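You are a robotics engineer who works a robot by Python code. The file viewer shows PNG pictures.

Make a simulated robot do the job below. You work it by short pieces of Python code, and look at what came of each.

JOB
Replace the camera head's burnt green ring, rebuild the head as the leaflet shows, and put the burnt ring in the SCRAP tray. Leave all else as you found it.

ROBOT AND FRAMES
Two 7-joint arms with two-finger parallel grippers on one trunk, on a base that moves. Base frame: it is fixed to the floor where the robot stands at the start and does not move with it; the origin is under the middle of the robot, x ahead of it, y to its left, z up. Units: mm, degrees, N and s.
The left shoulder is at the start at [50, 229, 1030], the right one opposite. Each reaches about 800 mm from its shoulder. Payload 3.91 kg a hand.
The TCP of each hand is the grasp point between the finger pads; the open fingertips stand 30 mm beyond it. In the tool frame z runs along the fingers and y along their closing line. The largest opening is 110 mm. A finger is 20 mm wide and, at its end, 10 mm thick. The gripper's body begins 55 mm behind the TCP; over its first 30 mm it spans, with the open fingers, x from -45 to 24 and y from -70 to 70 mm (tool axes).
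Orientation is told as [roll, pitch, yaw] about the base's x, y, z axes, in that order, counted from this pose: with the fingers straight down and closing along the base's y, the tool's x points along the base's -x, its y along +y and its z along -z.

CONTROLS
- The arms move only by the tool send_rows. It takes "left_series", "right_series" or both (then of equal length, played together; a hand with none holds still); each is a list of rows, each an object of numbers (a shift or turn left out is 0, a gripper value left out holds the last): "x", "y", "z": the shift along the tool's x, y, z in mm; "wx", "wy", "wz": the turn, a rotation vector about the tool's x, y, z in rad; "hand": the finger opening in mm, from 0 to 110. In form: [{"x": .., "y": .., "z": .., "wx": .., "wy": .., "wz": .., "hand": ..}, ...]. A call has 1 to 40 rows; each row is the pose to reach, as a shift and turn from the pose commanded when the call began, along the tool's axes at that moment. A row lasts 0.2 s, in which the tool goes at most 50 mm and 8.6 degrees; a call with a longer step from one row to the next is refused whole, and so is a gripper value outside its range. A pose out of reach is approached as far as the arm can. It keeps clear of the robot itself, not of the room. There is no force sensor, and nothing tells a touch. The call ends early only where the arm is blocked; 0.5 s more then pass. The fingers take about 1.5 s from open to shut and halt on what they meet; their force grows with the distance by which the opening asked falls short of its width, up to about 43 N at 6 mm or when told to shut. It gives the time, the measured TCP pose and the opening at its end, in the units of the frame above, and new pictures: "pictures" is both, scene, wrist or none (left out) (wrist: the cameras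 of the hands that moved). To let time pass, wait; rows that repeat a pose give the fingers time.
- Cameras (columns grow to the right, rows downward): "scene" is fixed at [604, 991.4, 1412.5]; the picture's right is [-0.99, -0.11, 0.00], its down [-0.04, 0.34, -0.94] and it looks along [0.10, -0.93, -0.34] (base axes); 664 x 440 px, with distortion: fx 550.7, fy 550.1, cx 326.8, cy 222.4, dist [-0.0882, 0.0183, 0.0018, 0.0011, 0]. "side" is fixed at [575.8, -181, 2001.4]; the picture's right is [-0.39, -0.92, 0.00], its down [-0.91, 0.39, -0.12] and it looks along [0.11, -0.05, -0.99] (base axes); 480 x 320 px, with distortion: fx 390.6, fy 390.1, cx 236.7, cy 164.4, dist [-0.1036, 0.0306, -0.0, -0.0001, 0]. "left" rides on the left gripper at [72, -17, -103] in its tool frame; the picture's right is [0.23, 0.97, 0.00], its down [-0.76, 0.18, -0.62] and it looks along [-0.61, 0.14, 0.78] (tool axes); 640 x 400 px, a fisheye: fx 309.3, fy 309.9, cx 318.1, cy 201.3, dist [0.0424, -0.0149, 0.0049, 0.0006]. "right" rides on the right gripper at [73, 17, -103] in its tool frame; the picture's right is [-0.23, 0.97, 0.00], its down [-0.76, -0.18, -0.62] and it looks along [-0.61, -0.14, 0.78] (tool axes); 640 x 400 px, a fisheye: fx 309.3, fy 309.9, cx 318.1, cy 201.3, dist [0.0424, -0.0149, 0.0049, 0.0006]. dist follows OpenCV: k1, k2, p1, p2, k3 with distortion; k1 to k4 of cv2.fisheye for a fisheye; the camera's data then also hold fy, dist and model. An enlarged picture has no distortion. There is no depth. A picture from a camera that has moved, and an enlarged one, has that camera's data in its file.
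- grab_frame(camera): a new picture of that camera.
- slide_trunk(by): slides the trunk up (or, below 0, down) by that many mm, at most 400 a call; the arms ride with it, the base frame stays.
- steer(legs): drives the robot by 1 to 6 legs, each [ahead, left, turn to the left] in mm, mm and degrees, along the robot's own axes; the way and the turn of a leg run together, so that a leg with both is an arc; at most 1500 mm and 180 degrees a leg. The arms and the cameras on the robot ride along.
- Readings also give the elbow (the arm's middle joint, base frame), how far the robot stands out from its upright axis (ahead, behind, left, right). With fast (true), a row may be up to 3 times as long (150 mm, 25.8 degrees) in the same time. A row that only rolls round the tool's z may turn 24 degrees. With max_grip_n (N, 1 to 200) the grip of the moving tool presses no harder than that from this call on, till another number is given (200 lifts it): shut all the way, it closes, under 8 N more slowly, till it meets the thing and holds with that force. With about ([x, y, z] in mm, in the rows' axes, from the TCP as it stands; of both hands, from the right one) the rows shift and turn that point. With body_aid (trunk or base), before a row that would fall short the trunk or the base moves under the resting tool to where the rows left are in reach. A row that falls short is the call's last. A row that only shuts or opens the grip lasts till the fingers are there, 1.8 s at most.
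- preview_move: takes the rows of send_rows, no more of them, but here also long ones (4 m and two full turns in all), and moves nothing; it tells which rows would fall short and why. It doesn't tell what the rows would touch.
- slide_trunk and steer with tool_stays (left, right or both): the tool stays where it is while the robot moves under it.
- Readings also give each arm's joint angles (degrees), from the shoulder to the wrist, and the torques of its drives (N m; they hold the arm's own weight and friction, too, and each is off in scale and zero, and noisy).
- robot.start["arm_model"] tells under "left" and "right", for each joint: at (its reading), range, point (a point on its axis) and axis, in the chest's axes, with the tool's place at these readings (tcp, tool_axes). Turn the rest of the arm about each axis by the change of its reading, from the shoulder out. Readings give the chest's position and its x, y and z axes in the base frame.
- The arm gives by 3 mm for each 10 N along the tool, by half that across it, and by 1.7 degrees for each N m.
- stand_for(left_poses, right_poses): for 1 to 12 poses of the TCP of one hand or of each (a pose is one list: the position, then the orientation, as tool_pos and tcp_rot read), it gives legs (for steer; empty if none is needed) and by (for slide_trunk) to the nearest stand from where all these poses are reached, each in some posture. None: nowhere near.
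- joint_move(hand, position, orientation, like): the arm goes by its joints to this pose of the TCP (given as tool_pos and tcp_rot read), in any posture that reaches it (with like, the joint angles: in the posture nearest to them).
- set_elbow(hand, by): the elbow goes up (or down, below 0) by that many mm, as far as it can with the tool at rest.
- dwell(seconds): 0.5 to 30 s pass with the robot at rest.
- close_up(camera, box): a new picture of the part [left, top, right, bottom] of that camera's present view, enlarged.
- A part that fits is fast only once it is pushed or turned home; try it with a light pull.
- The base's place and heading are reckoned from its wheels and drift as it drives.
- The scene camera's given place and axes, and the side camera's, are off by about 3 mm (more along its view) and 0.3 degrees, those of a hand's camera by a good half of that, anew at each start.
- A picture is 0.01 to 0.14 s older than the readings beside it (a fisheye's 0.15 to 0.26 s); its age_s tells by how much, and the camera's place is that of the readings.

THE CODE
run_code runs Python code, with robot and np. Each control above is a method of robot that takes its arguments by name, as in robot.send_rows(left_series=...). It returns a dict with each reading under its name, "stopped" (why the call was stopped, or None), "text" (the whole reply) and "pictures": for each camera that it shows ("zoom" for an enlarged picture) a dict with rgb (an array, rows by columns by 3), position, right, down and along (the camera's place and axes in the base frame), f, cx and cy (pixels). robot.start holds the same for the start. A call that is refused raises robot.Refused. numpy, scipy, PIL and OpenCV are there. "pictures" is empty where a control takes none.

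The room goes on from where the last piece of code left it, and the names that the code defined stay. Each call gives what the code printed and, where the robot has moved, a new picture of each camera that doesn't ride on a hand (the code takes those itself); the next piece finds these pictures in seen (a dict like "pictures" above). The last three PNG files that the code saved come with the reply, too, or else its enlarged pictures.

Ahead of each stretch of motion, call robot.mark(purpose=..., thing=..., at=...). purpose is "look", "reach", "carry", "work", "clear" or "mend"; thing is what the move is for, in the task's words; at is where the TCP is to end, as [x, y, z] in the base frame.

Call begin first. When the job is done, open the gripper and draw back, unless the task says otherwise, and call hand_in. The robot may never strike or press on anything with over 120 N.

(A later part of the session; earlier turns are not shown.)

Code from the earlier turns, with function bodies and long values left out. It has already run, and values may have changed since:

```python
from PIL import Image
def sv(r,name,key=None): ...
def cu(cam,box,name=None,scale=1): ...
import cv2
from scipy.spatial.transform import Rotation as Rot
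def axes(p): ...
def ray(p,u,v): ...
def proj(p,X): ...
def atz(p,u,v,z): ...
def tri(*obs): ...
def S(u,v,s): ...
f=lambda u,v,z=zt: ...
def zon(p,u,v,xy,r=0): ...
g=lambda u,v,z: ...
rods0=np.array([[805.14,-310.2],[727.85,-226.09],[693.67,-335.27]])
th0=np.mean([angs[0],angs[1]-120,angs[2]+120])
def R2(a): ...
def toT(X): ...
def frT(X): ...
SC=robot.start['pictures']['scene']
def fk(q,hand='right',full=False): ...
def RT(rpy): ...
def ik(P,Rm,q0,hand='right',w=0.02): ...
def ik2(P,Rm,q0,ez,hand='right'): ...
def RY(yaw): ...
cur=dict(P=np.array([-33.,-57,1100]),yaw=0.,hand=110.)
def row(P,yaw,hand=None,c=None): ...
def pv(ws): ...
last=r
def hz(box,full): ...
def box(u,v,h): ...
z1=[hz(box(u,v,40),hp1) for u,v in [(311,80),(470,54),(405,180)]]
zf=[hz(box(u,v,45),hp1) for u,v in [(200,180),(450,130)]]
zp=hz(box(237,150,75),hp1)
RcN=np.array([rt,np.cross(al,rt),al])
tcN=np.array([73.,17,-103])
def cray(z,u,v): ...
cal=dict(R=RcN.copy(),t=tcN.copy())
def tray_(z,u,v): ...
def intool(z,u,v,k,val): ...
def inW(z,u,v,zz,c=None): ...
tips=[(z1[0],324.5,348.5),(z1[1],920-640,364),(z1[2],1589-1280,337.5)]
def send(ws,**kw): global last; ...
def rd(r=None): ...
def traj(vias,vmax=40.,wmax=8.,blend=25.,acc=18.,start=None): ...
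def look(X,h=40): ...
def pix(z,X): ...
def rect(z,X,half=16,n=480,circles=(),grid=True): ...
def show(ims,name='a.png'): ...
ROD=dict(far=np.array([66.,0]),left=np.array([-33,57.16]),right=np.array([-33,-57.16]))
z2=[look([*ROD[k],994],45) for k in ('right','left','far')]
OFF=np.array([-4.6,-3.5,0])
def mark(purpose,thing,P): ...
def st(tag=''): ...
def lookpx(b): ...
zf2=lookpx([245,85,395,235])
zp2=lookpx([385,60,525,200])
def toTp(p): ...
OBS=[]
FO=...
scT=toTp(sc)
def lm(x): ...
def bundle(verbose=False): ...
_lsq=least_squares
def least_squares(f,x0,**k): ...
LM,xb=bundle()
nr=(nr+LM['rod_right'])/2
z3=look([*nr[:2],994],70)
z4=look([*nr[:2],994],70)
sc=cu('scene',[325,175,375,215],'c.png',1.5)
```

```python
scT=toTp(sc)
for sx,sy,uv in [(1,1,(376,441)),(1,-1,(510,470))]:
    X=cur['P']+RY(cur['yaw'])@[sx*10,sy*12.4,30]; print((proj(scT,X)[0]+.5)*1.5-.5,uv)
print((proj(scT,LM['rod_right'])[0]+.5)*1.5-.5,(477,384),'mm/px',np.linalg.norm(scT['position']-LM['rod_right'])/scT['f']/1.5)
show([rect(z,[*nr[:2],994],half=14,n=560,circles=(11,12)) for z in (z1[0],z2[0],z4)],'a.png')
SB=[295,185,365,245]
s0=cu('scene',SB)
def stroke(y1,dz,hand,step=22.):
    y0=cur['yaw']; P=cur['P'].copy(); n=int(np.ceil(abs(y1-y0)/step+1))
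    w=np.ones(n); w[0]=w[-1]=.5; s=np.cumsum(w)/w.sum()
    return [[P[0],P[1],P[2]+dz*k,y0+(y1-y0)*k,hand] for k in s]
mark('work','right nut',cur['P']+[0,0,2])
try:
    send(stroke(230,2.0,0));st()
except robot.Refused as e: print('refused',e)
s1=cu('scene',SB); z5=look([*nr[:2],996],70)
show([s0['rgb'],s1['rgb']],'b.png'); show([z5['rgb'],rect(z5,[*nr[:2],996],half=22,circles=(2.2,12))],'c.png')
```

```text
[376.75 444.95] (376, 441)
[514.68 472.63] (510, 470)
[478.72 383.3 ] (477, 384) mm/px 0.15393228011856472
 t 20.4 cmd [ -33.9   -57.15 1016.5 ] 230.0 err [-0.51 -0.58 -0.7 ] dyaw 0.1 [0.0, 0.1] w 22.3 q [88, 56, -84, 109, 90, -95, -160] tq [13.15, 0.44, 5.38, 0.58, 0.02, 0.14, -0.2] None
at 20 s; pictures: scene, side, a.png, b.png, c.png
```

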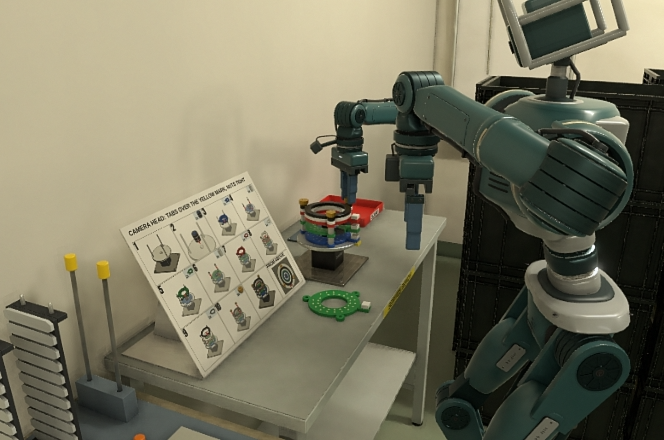

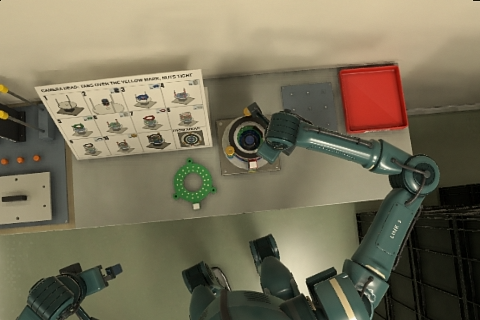

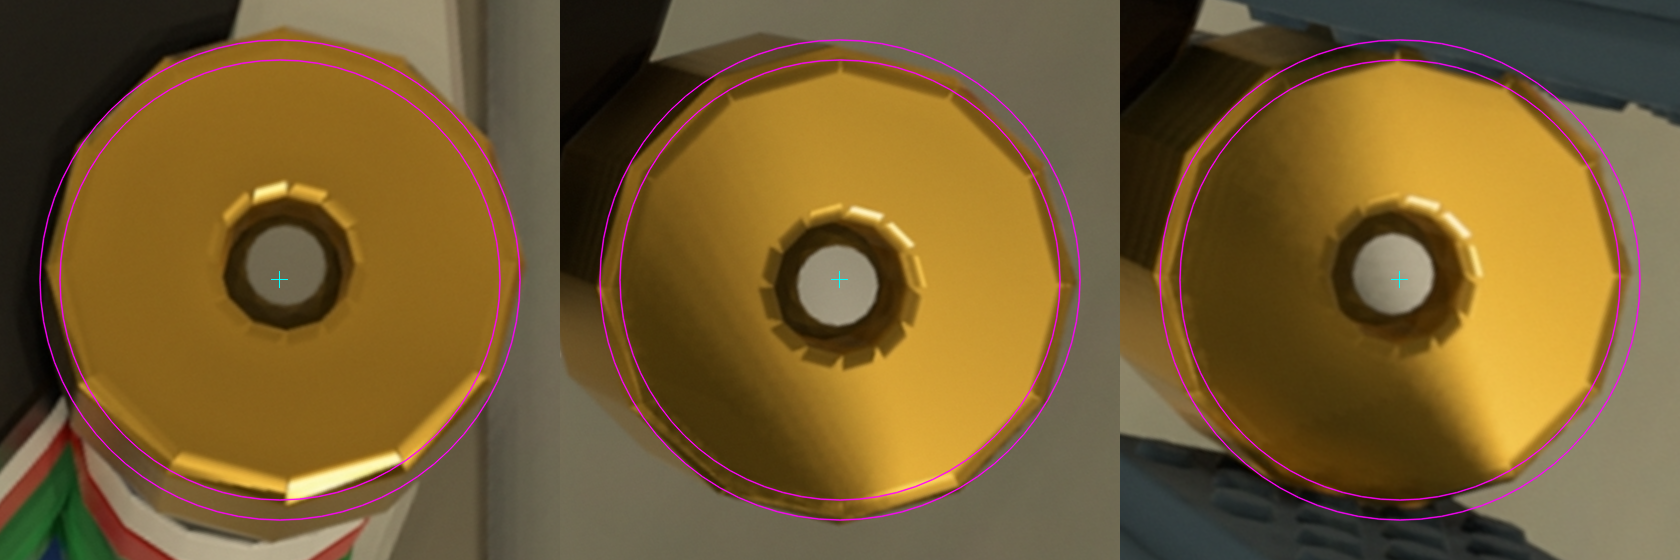

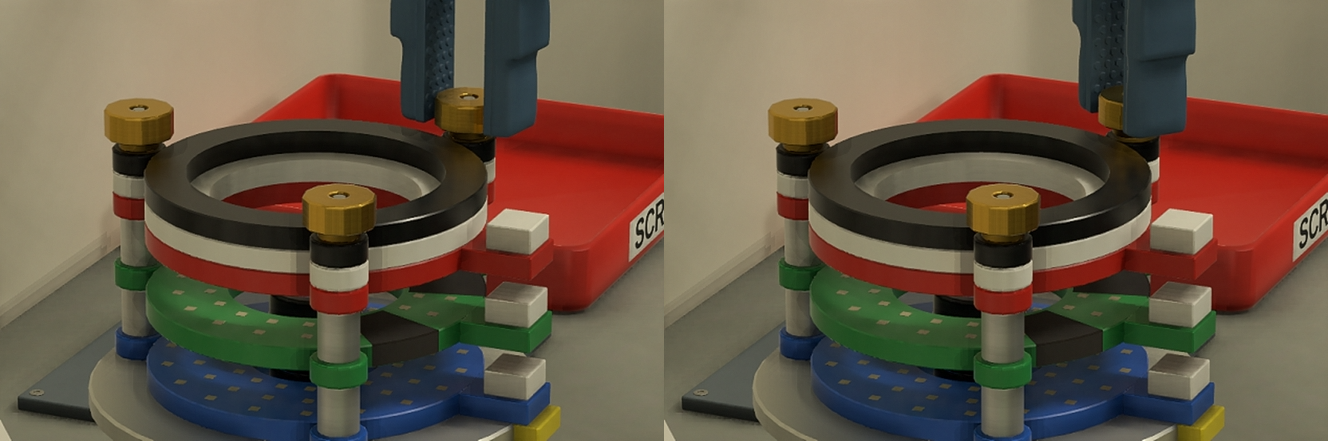

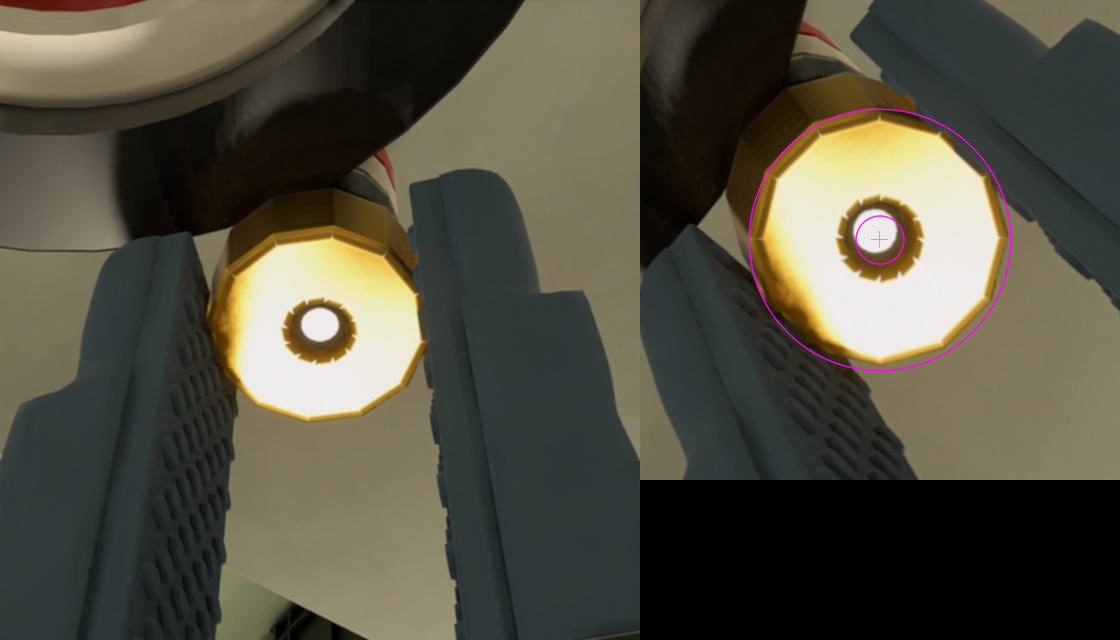

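```python
def crop(p,b,s): return np.array(Image.fromarray(p['rgb'][b[1]:b[3],b[0]:b[2]]).resize(((b[2]-b[0])*s,(b[3]-b[1])*s),Image.BICUBIC))
show([crop(s0,[400,60,540,200],5),crop(s1,[400,60,540,200],5)],'a.png')
z6=look([*nr[:2],996],25)
show([z6['rgb'],rect(z6,[*nr[:2],995],half=5,n=640,circles=(2,3))],'b.png')
print(np.linalg.norm(toTp(s0)['position']-LM['rod_right'])/s0['f'])
for nm,p in (('before',s0),('after',s1)):
    im=p['rgb'].astype(float)
    for col in (440,444,448):
        g_=(im[80:140,col,1]-im[80:140,col,2]); print(nm,col,g_[4:20].astype(int))
```

```text
0.34511269591431154
before 440 [-5 -4 -5 -4 -4 -3  1  9 20 26 27 27 26 28 31 33]
before 444 [-6 -6 -6 -5 -3  5 16 28 33 34 34 32 32 32 34 35]
before 448 [-4 -4 -4  0 11 25 34 36 37 38 38 38 38 37 38 39]
after 440 [-1 -2 -1  1  4 11 16 18 19 20 20 20 24 32 45 56]
after 444 [-2 -2  0  6 11 17 19 19 19 20 20 20 20 21 24 30]
after 448 [-3  1  7 14 18 19 19 19 19 19 20 20 20 20 20 22]
at 20 s; pictures: a.png, b.png
```

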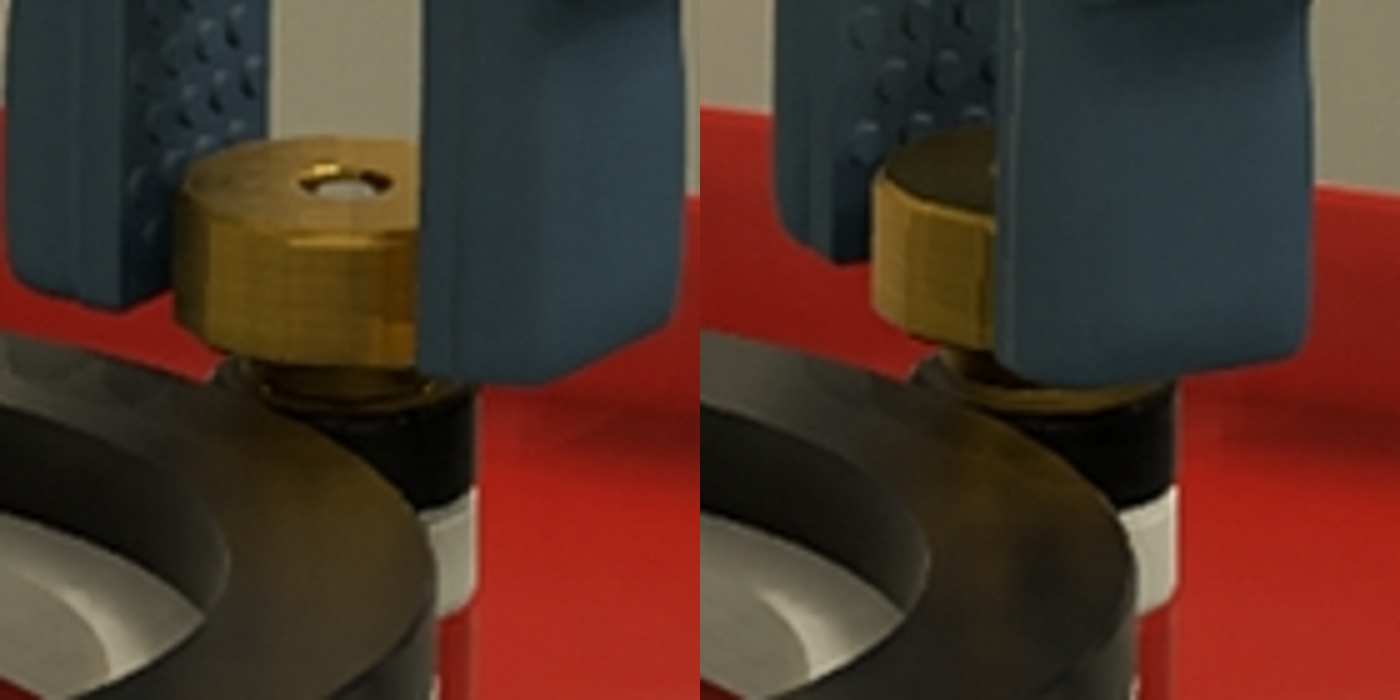

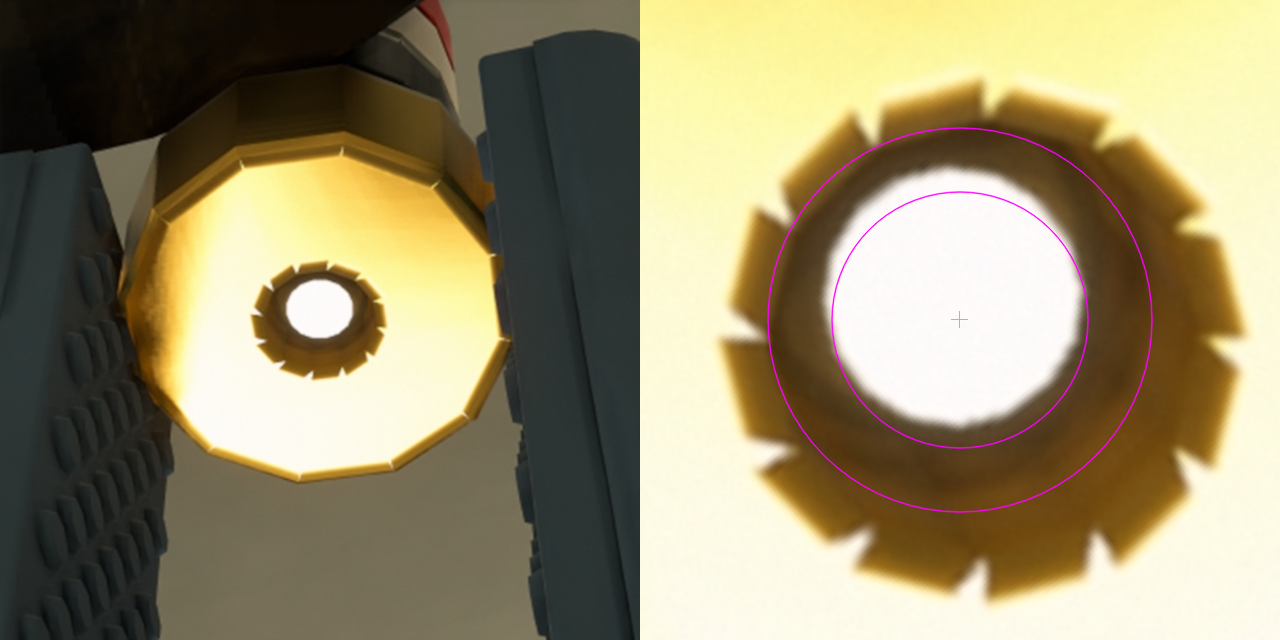

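```python
def grip(w,**kw): return send([[*cur['P'],cur['yaw'],w]],**kw)
def rows_stroke(P,y0,y1,dz,hand,step=23.5):
    n=int(np.ceil(abs(y1-y0)/step+1)); w=np.ones(n); w[0]=w[-1]=.5; s=np.cumsum(w)/w.sum()
    return [[P[0],P[1],P[2]+dz*k,y0+(y1-y0)*k,hand] for k in s]
def regrip_stroke(xy,zg,ya,yb,dz,op=30):
    P=cur['P'].copy(); y=cur['yaw']
    ws=[[*P,y,op]]+rows_stroke(P,y,ya,zg-P[2],op)
    send(ws)
    Q=np.array([*xy,zg]); ws=[[*Q,ya,0]]+rows_stroke(Q,ya,yb,dz,0)
    return send(ws)
def nutpic(k,z=996):
    u,v=proj(toTp(SC),[*LM['rod_'+k][:2],z])[0]; return cu('scene',[int(u)-20,int(v)-14,int(u)+20,int(v)+14])
def side_rect(p,xy,zc=994,half=22,n=440,lines=(994,)):
    """upright view through the axis at xy, from the scene camera, ticks each 1 mm"""
    q=toTp(p); d=np.array(xy)-q['position'][:2]; d/=np.linalg.norm(d); lat=np.array([d[1],-d[0]])
    s=(np.arange(n)-(n-1)/2)*2*half/n; a,b=np.meshgrid(s,-s)
    W=np.c_[xy[0]+a.ravel()*lat[0],xy[1]+a.ravel()*lat[1],zc+b.ravel()]
    pp=proj(q,W).astype(np.float32).reshape(n,n,2); im=cv2.remap(p['rgb'],pp[...,0],pp[...,1],cv2.INTER_CUBIC).copy()
    for zz in range(int(zc-half),int(zc+half)+1):
        y=int(round((n-1)/2-(zz-zc)*n/2/half)); cv2.line(im,(0,y),(14 if zz%5==0 else 6,y),(255,255,0),1)
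        if zz%5==0: cv2.putText(im,str(zz),(16,y+4),0,.4,(255,255,0),1)
    for zz in lines:
        y=int(round((n-1)/2-(zz-zc)*n/2/half)); cv2.line(im,(60,y),(n,y),(0,255,255),1)
    return im
RODS=dict(far=toT(rods0[0]),left=toT(rods0[1]),right=toT(rods0[2]))
n1=nutpic('right')
mark('work','right nut',[*nr[:2],1018])
regrip_stroke(nr[:2],1015.2,-100,230,2.9);st()
n2=nutpic('right')
show([side_rect(p,RODS['right']) for p in (s0,n1,n2)],'a.png')
z6=look([*nr[:2],996],35); show([z6['rgb']],'b.png')
```

```text
t 28.8 cmd [ -33.9   -57.15 1018.1 ] 230.0 err [-0.04 -0.43 -1.9 ] dyaw 0.2 [0.0, 0.2] w 21.4 q [86, 56, -82, 109, 89, -95, -160] tq [13.86, 0.9, 5.4, 1.35, 0.18, -0.29, -0.18] None
at 29 s; pictures: scene, side, a.png, b.png
```

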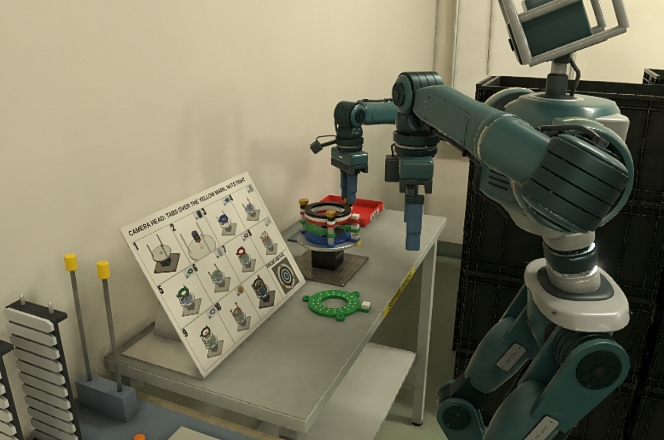

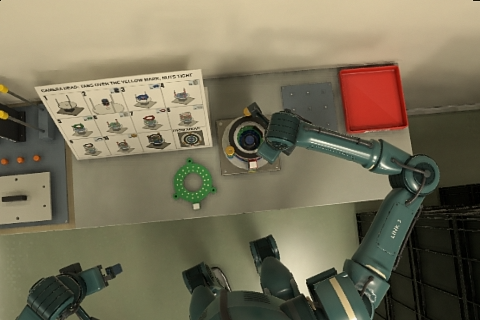

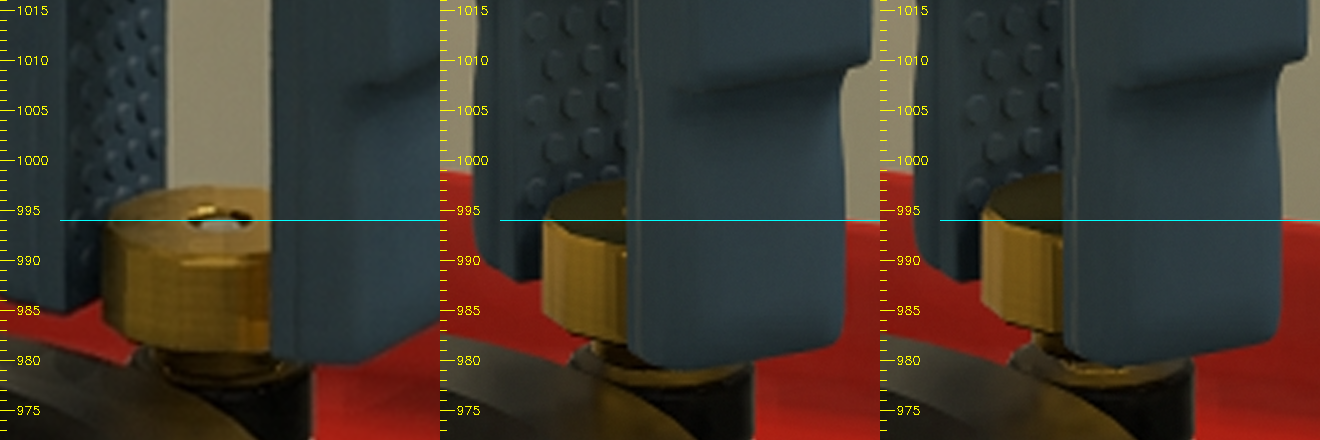

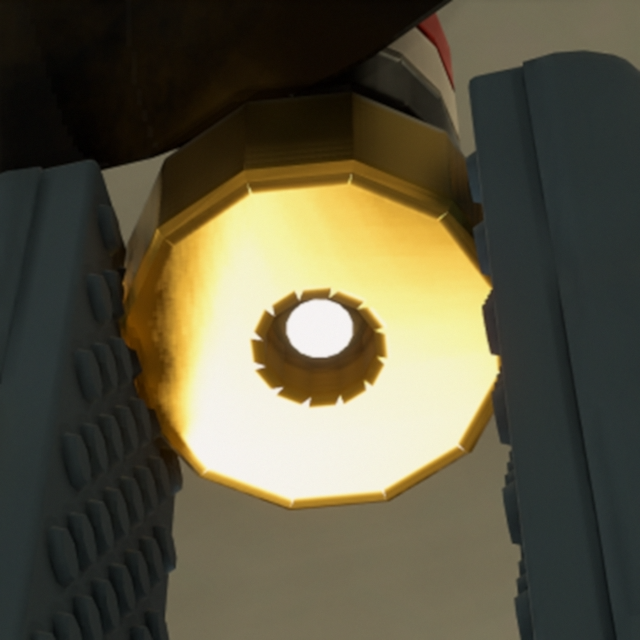

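```python
def ez(): return (rd()[0]-OFF-cur['P'])[2]
pics=[n2]; ks=2
for i in range(2):
    mark('work','right nut',[*nr[:2],1014.4+.92*ks+3.2])
    regrip_stroke(nr[:2],1014.4+.92*ks,-100,230,3.2);st(); ks+=1
    pics.append(nutpic('right'))
    if ez()>-1.2 or last['stopped']: break
show([side_rect(p,RODS['right']) for p in pics],'a.png')
z6=look([*nr[:2],996],35); show([z6['rgb']],'b.png');print(ks)
```

```text
t 37.1 cmd [ -33.9   -57.15 1019.44] 230.0 err [-0.64 -0.51 -1.14] dyaw 0.1 [0.2, 0.0] w 22.4 q [87, 56, -82, 109, 90, -96, -160] tq [14.36, -0.19, 5.93, 1.42, 0.4, 0.05, -0.2] None
3
at 37 s; pictures: scene, side, a.png, b.png
```

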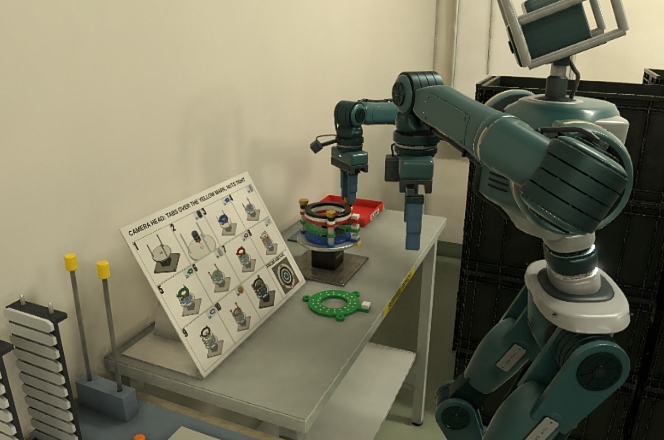

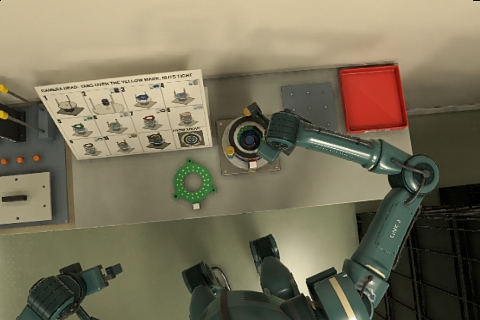

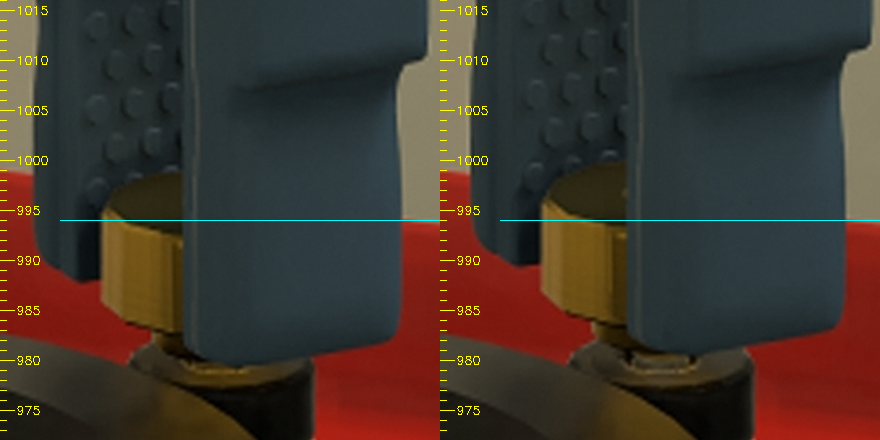

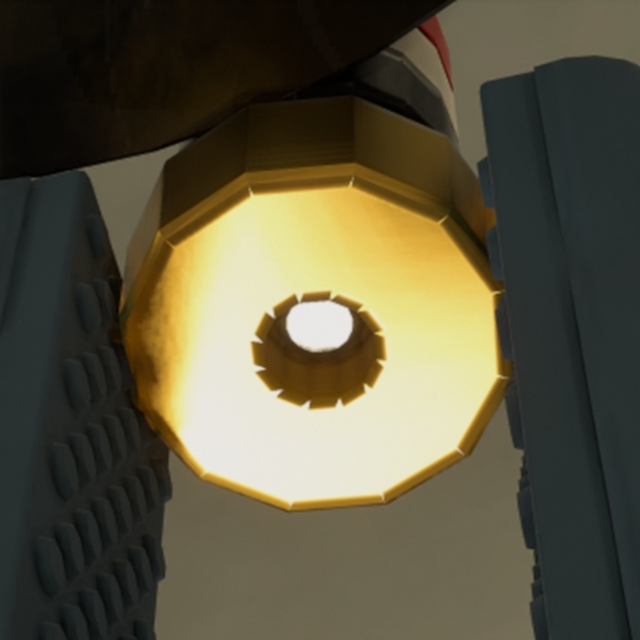

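```python
def nutz(p,k,lat=(-10.5,-7)):
    """height of the lower edge of the nut's head, seen left of the near finger"""
    im=side_rect(p,RODS[k],lines=()).astype(float)
    a,b=int(220+lat[0]*10),int(220+lat[1]*10); s=im[:,a:b].mean(1)
    gold=(s[:,1]-s[:,2]>22)&(s[:,0]>s[:,1])&(s[:,1]>.5*s[:,0])
    idx=np.where(gold)[0]; runs=np.split(idx,np.where(np.diff(idx)>3)[0]+1); run=max(runs,key=len)
    return round(994-(run[-1]-219.5)/10,1)
print([nutz(p,'right') for p in [s0,n1]+pics])
pics=pics[-1:]
for i in range(3):
    mark('work','right nut',[*nr[:2],1014.5+.92*ks+3.2])
    regrip_stroke(nr[:2],1014.5+.92*ks,-100,230,3.2);st(); ks+=1
    pics.append(nutpic('right')); d=nutz(pics[-1],'right')-nutz(pics[-2],'right'); print(ks,d)
    if d>1.5 or d<.4 or last['stopped']: break
show([side_rect(p,RODS['right']) for p in pics],'a.png')
z6=look([*nr[:2],996],35); show([z6['rgb']],'b.png');print(ks)
```

```text
[np.float64(982.2), np.float64(983.0), np.float64(983.8), np.float64(984.8)]
 t 45.2 cmd [ -33.9   -57.15 1020.46] 230.0 err [-0.15  0.27 -1.36] dyaw 0.3 [-0.2, 0.0] w 22.4 q [86, 56, -82, 109, 89, -95, -160] tq [14.83, 0.45, 6.08, 0.65, -0.2, 0.06, -0.2] None
4 0.8000000000000682
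 t 53.3 cmd [ -33.9   -57.15 1021.38] 230.0 err [ 0.69 -0.72 -0.28] dyaw 0.4 [0.0, -0.2] w 21.0 q [86, 56, -81, 109, 90, -96, -160] tq [13.32, 0.12, 4.65, 0.7, -0.02, -0.06, -0.16] None
5 4.199999999999932
5
at 53 s; pictures: scene, side, a.png, b.png
```

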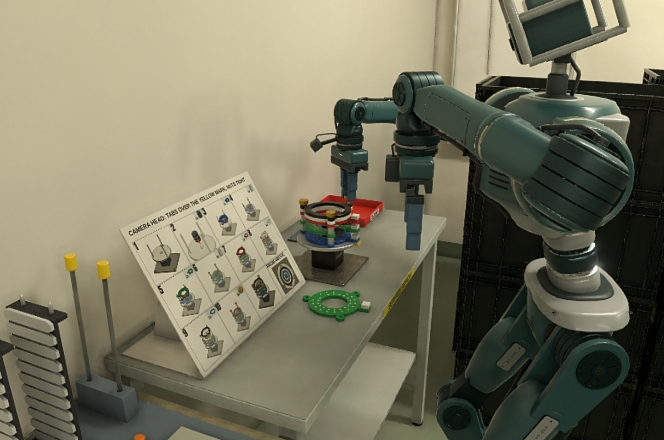

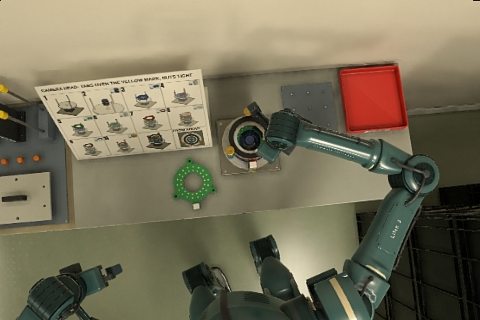

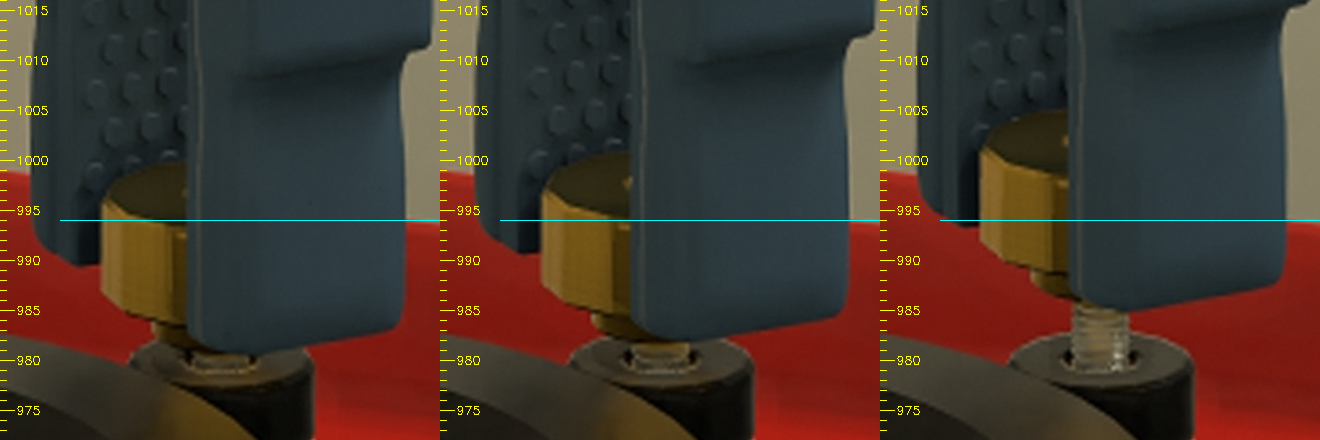

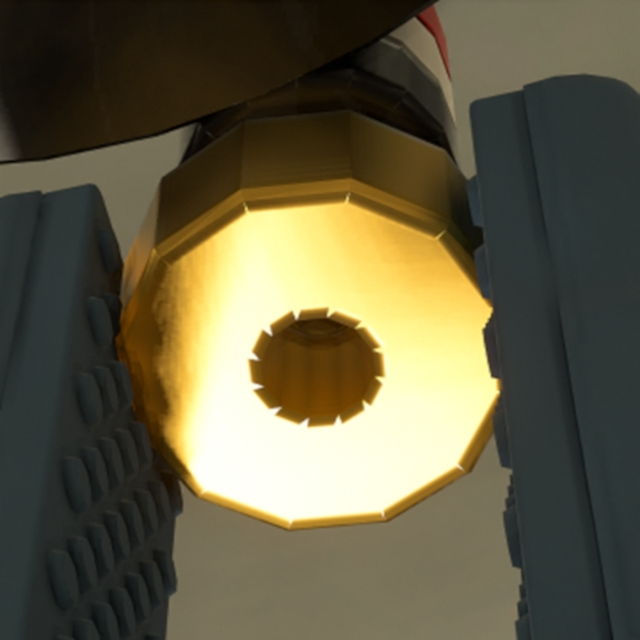

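```python
def go(vias,**k):
    kw={a:k.pop(a) for a in ('max_grip_n',) if a in k}
    try: return send(traj(vias,**{'wmax':21.,**k}),**kw)
    except robot.Refused as e:
        print('refused',e); return send(traj(vias,**{**k,'wmax':8.}),**kw)
pg=LM['p12']
mark('carry','right nut',[pg[0],pg[1],859.3])
go([[*nr[:2],1050,230,0,25],[60,-190,1020,140,0],[pg[0],pg[1],935,90,0],[pg[0],pg[1],885,90,0]],blend=18);st()
z7=look(pg,60)
show([z7['rgb'],rect(z7,pg,half=10,n=400,circles=(1.2,3)),rect(z7,[*cur['P'][:2],cur['P'][2]-19.9],half=14,n=560,circles=(3.2,11.8))],'a.png')
```

```text
refused row 3 steps farther than a row can; nothing moved
 t 58.1 cmd [ 100.06 -249.66  885.  ] 90.0 err [-3.02 -0.8  -0.4 ] dyaw 0.2 [-0.1, -0.1] w 21.0 q [72, 60, -85, 67, 86, -77, -66] tq [13.29, 3.18, 4.24, 0.78, -0.03, -0.04, -0.18] None
at 58 s; pictures: scene, side, a.png
```

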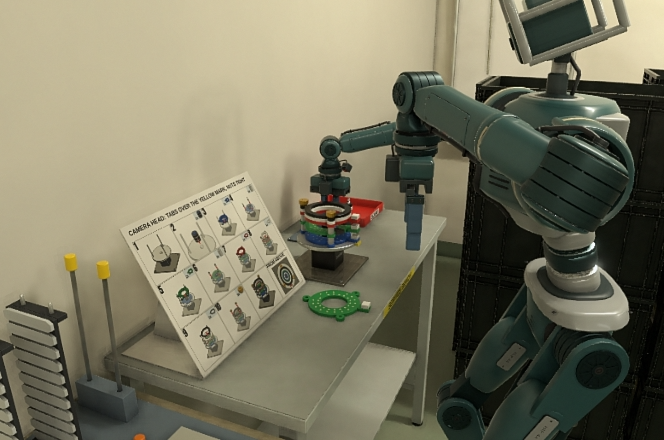

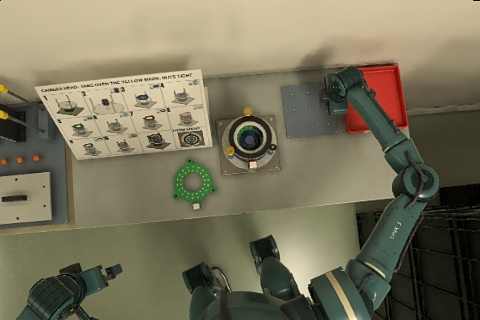

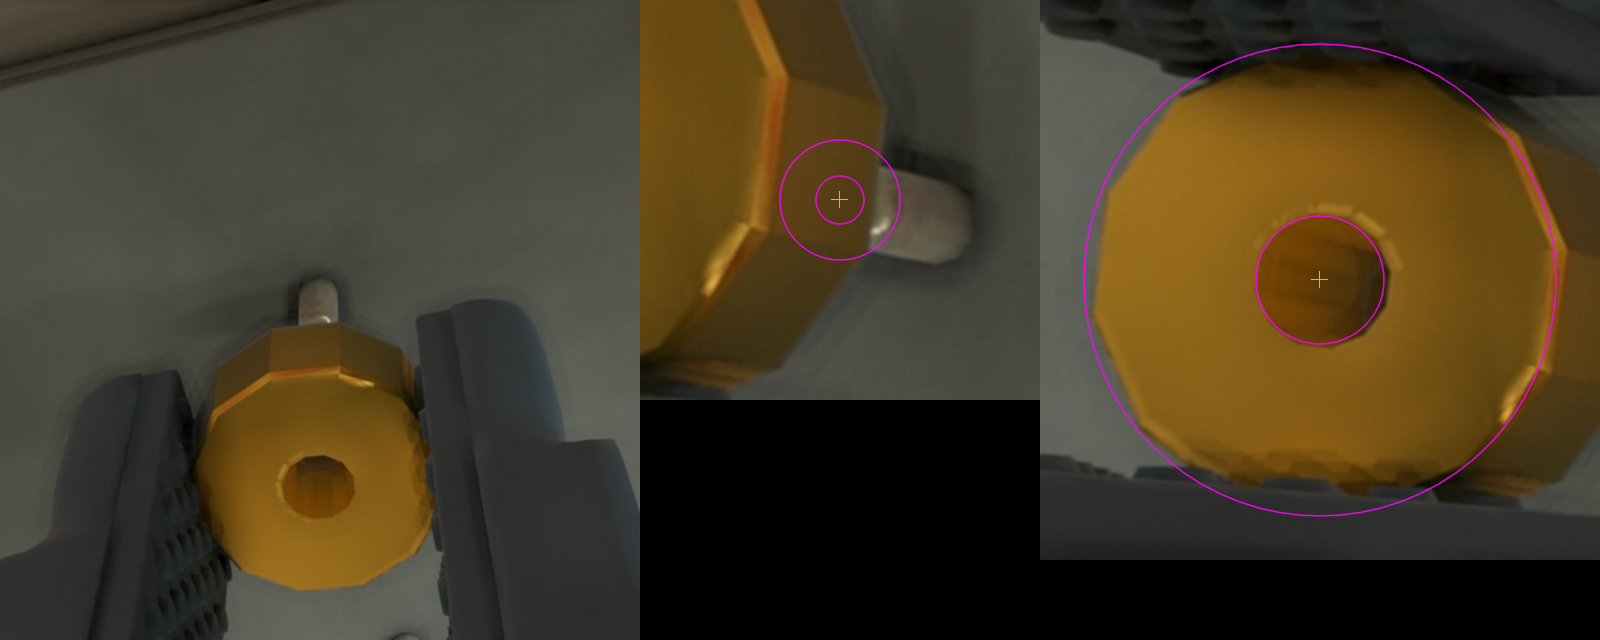

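```python
ims=[];zz7={}
for k in ('p02','p22','s01','s11','p11'):
    zz7[k]=look(LM[k],30); ims.append(rect(zz7[k],LM[k],half=8,n=320,circles=(1.2,3)))
show(ims,'a.png')
```

```text
at 58 s; pictures: a.png
```

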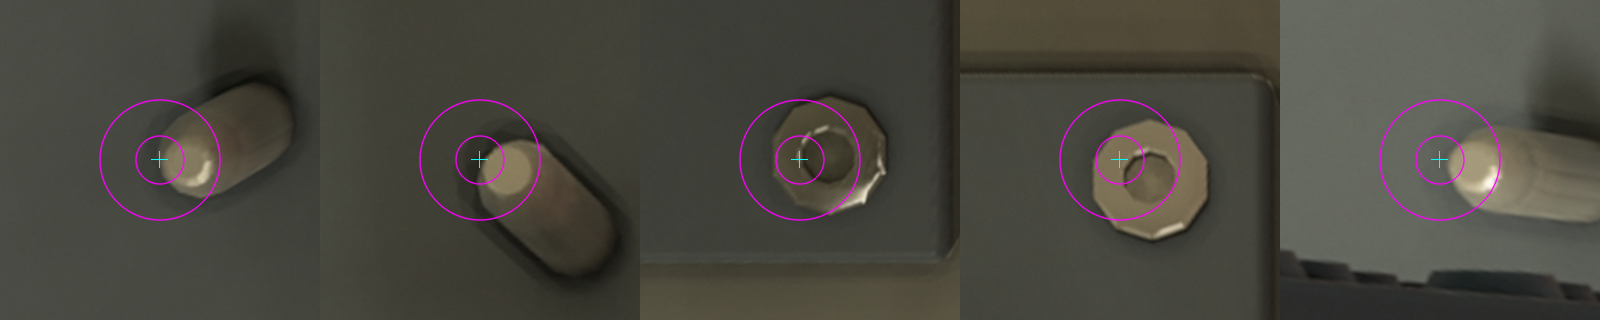

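```python
def unrect(z,X,px,py,half,n):
    c=(n-1)/2;k=n/2/half; W=np.array([X[0]-(py-c)/k,X[1]-(px-c)/k,X[2]]); return W,pix(z,W)[0]
for i,(k,(a,b)) in enumerate(dict(p02=(186,162),p22=(506,169),s01=(830,155),s11=(1151,180),p11=(1473,165)).items()):
    OBS.append((zz7[k],k,*unrect(zz7[k],LM[k],a-320*i,b,8,320)[1]))
LM,xb=bundle()
for k in ('rod_right','rod_left','rod_far','p00','p01','p02','p10','p11','p12','s01'): print(k,LM[k])
e=xb[-6:]; 
pg=LM['p12']-e[:3]; print(pg)
```

```text
rms 0.49 cam [-3.13 -0.5   0.29 -0.09  0.01 -0.14] sd [0.29 0.23 0.37 0.07 0.07 0.07]
head [ -0.65  -0.26 993.84   0.08] [0.27 0.22 0.23 0.09] plate [  97.39 -200.26  825.94  832.91    2.38   50.11] [0.26 0.25 0.43 0.44 0.11 0.12] fing [ 9.73  0.87 29.93  3.28]
[[-0.38 -0.04 -0.16  0.07  0.05  0.06]
 [ 0.41 -0.23 -0.19 -0.03  0.04 -0.1 ]
 [-0.03  0.27  0.3   0.01 -0.    0.  ]]
rod_right [-33.57 -57.46 993.84]
rod_left [-33.73  56.86 993.84]
rod_far [ 65.35  -0.17 993.84]
p00 [  44.7  -150.34  832.91]
p01 [  44.77 -200.34  832.91]
p02 [  44.84 -250.34  832.91]
p10 [  99.7  -150.26  832.91]
p11 [  99.77 -200.26  832.91]
p12 [  99.84 -250.26  832.91]
s01 [  20.99 -274.37  825.94]
[  99.86 -250.53  832.61]
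at 58 s; pictures: none, as the robot has not moved
```

```python
PARK={}
go([[99.9,-250.5,872,90,0],[99.9,-250.5,858.4,90,0,8]],vmax=20,wmax=8);st()
z8=look([99.9,-250.5,838],60)
PARK['nut_right']=(cur['P'].copy(),90)
mark('clear','right nut',[99.9,-250.5,900])
grip(31)
z9=look([99.9,-250.5,838],60)
show([z8['rgb'],z9['rgb']],'a.png')
nl=LM['rod_left']
print(pv([[99.9,-250.5,930,90],[30,-120,1050,20],[nl[0],nl[1],1050,-80],[nl[0],nl[1],1014.5,-85],[nl[0],nl[1],1014.5,80],[nl[0],nl[1],1014.5,245]]))
```

```text
t 59.3 cmd [  99.9 -250.5  858.4] 90.0 err [-1.68 -1.06  0.9 ] dyaw 0.2 [0.0, -0.1] w 21.0 q [70, 59, -85, 65, 86, -74, -67] tq [12.1, 3.33, 3.39, 1.33, -0.08, 0.15, -0.12] None
every row is in reach
at 60 s; pictures: scene, side, a.png
```

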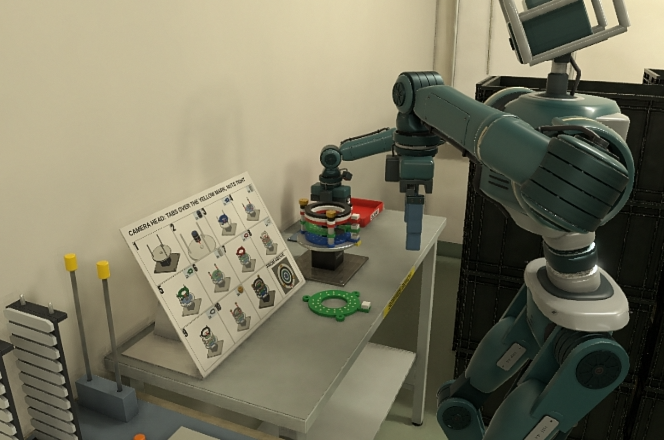

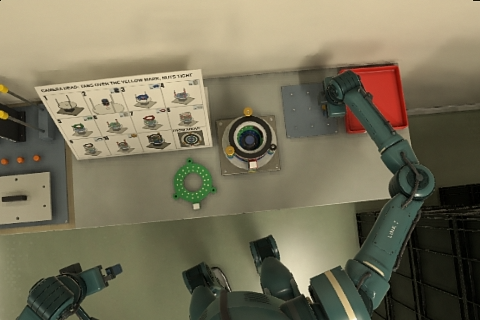

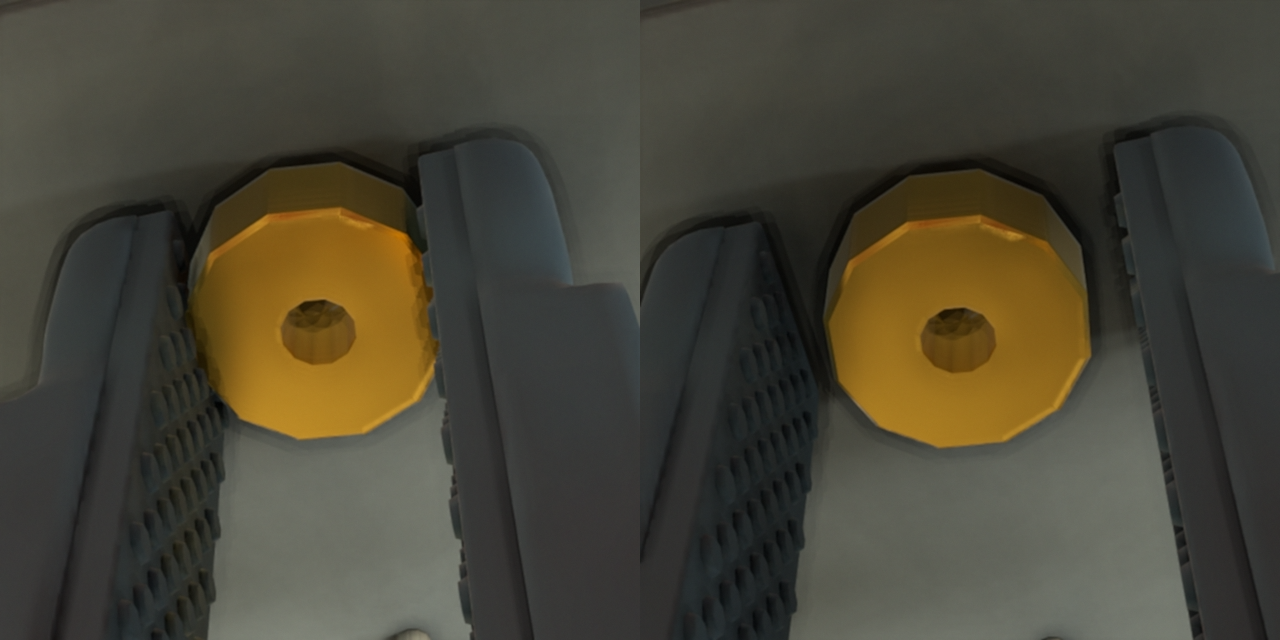

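```python
mark('reach','left nut',[nl[0],nl[1],1014.5])
go([[99.9,-250.5,925,88,31],[55,-160,1040,40,31],[nl[0],nl[1],1056,-75,31],[nl[0],nl[1],1032,-85,31]],wmax=8.3,blend=30);st()
z10=look(nl,50)
show([z10['rgb'],rect(z10,[*nl[:2],994],half=14,n=560,circles=(2,11.8))],'a.png')
```

```text
t 65.3 cmd [ -33.73   56.86 1032.  ] -85.0 err [0.8  1.56 0.5 ] dyaw -0.0 [-0.2, 0.1] w 31.4 q [88, 36, -82, 98, 90, -97, 164] tq [14.94, -0.17, 4.48, 0.69, -0.08, 0.02, -0.18] None
at 65 s; pictures: scene, side, a.png
```

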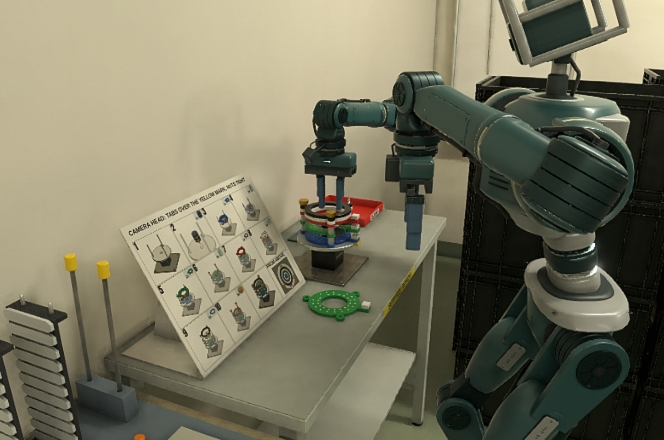

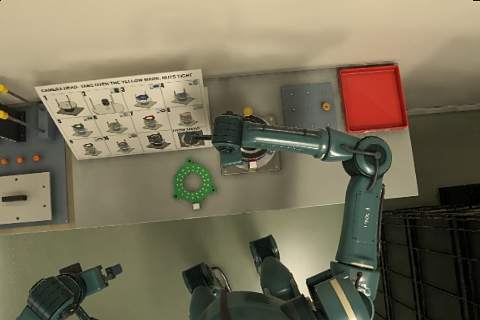

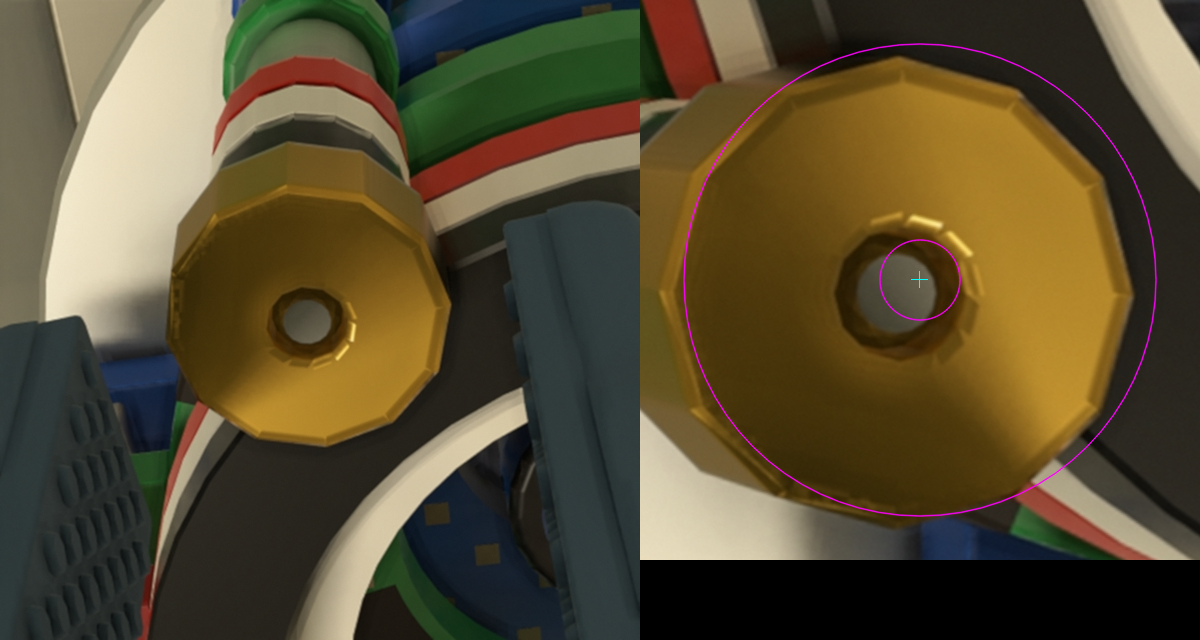

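```python
import time
time.sleep(.5)
r=robot.grab_frame(camera='right'); print(r['text'][:300], r['pictures']['right']['age_s'])
z11=look(nl,50); n0=nutpic('left')
show([z11['rgb'],rect(z11,[*nl[:2],994],half=14,n=560,circles=(2,11.8))],'a.png')
sc=cu('scene',[305,175,365,225],'b.png',1.5)
```

```text
taken 0.204
at 65 s; pictures: a.png, b.png
```

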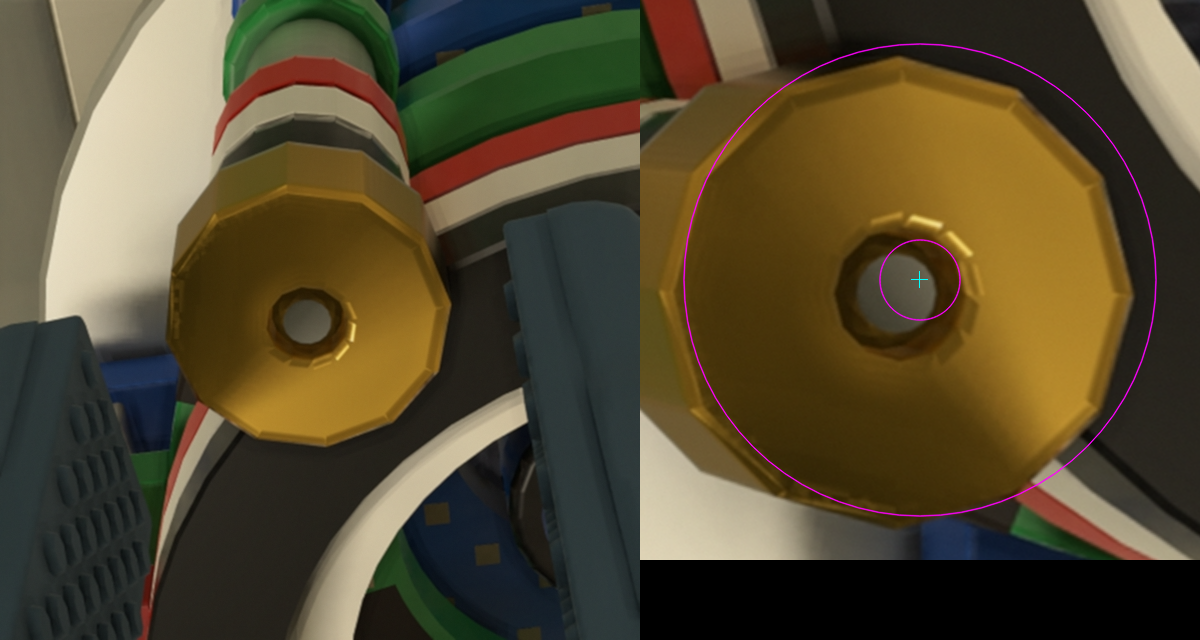

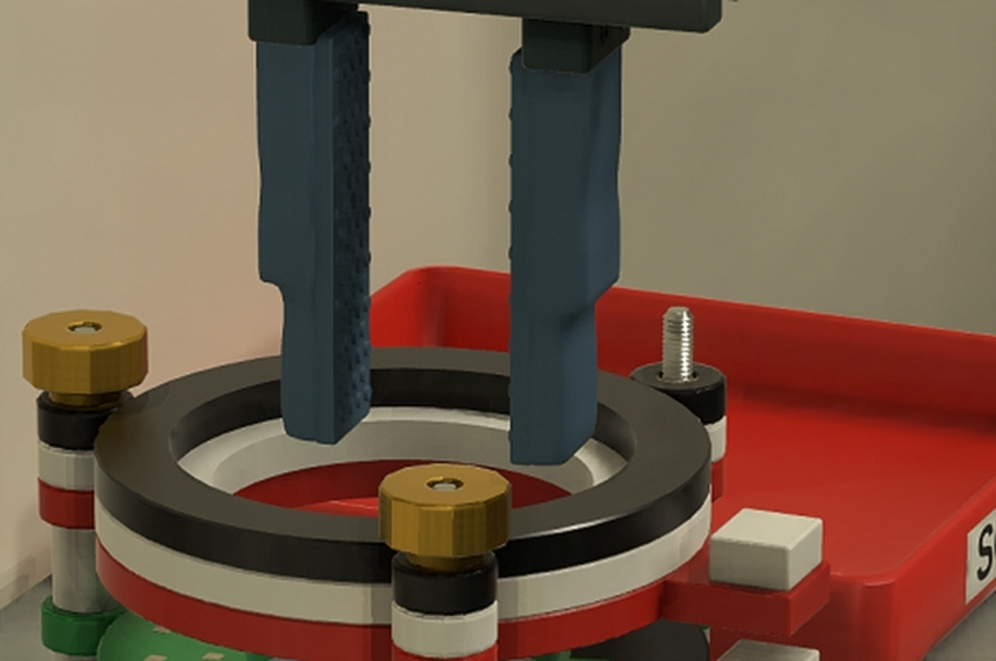

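```python
scT=toTp(sc)
for sx,sy,uv in [(1,1,(333,444)),(1,-1,(511,462))]:
    X=cur['P']+RY(cur['yaw'])@[sx*10,sy*16.5,30]; print((proj(scT,X)[0]+.5)*1.5-.5,uv)
print((proj(scT,LM['rod_left'])[0]+.5)*1.5-.5,(445,487))
_traj=traj
def traj(vias,**k):
    ws=_traj(vias,**k); a=np.array(ws[-2] if len(ws)>1 else np.r_[cur['P'],cur['yaw'],cur['hand']]); b=np.array(ws[-1])
    if np.linalg.norm(b[:3]-a[:3])>1.5 or abs(b[3]-a[3])>.7: ws.insert(-1,list(a+(b-a)*.85))
    return ws
nl2=np.array([nl[0]-.5,nl[1]+.6])
def unscrew(k,xy,ya,yb,name):
    go([[*xy,1014.5,ya,31]],vmax=14,wmax=8)
    zs=look([*xy,994],35)
    mark('work',name,[*xy,1021])
    send([[*xy,1014.5,ya,0]]+rows_stroke([*xy,1014.5],ya,yb,1.2,0));st()
    ps=[nutpic(k)]
    for i in range(1,5):
        if last['stopped']: break
        regrip_stroke(xy,1014.4+.92*i,ya,yb,1.2 if i<4 else 3.2);st(); ps.append(nutpic(k))
    show([side_rect(p,RODS[k])[:,:380] for p in ps],'a.png')
    ze=look([*xy,1001],35)
    show([rect(zs,[*xy,994],half=14,n=560,circles=(2,11.8)),ze['rgb']],'b.png')
    return ps,zs,ze
ps,zs,ze=unscrew('left',nl2,-85,245,'left nut')
print([nutz(p,'left') for p in [n0]+ps])
```

```text
[341.07 448.55] (333, 444)
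[518.54 467.67] (511, 462)
[447.03 484.45] (445, 487)
 t 71.0 cmd [ -34.23   57.46 1015.7 ] 245.0 err [ 0.53  0.41 -1.4 ] dyaw 0.1 [0.2, 0.2] w 22.7 q [88, 36, -84, 99, 89, -94, -165] tq [17.52, 0.78, 5.53, 1.58, 0.11, -0.22, -0.13] None
 t 79.6 cmd [ -34.23   57.46 1016.52] 245.0 err [ 1.11 -0.78 -0.02] dyaw 0.2 [-0.1, 0.2] w 22.4 q [88, 36, -85, 99, 89, -94, -166] tq [15.37, -0.96, 5.52, 1.44, 0.46, 0.09, -0.17] None
 t 87.7 cmd [ -34.23   57.46 1017.44] 245.0 err [0.37 0.57 0.06] dyaw 0.1 [0.1, 0.2] w 21.1 q [88, 36, -85, 99, 89, -94, -165] tq [14.17, 0.34, 4.85, 1.45, 0.34, -0.14, -0.17] None
 t 96.0 cmd [ -34.23   57.46 1018.36] 245.0 err [ 0.31  0.44 -0.86] dyaw 0.3 [0.1, 0.2] w 22.5 q [89, 36, -85, 99, 90, -95, -166] tq [15.49, 0.06, 5.07, 1.17, 0.16, -0.26, -0.13] None
 t 104.2 cmd [ -34.23   57.46 1021.28] 245.0 err [ 1.51 -1.07 -0.08] dyaw 0.1 [0.1, -0.2] w 22.6 q [88, 36, -83, 98, 89, -96, -166] tq [14.78, -0.48, 4.6, 0.6, 0.06, -0.04, -0.13] None
[np.float64(981.4), np.float64(982.4), np.float64(983.2), np.float64(984.0), np.float64(985.0), np.float64(989.0)]
at 104 s; pictures: scene, side, a.png, b.png
```

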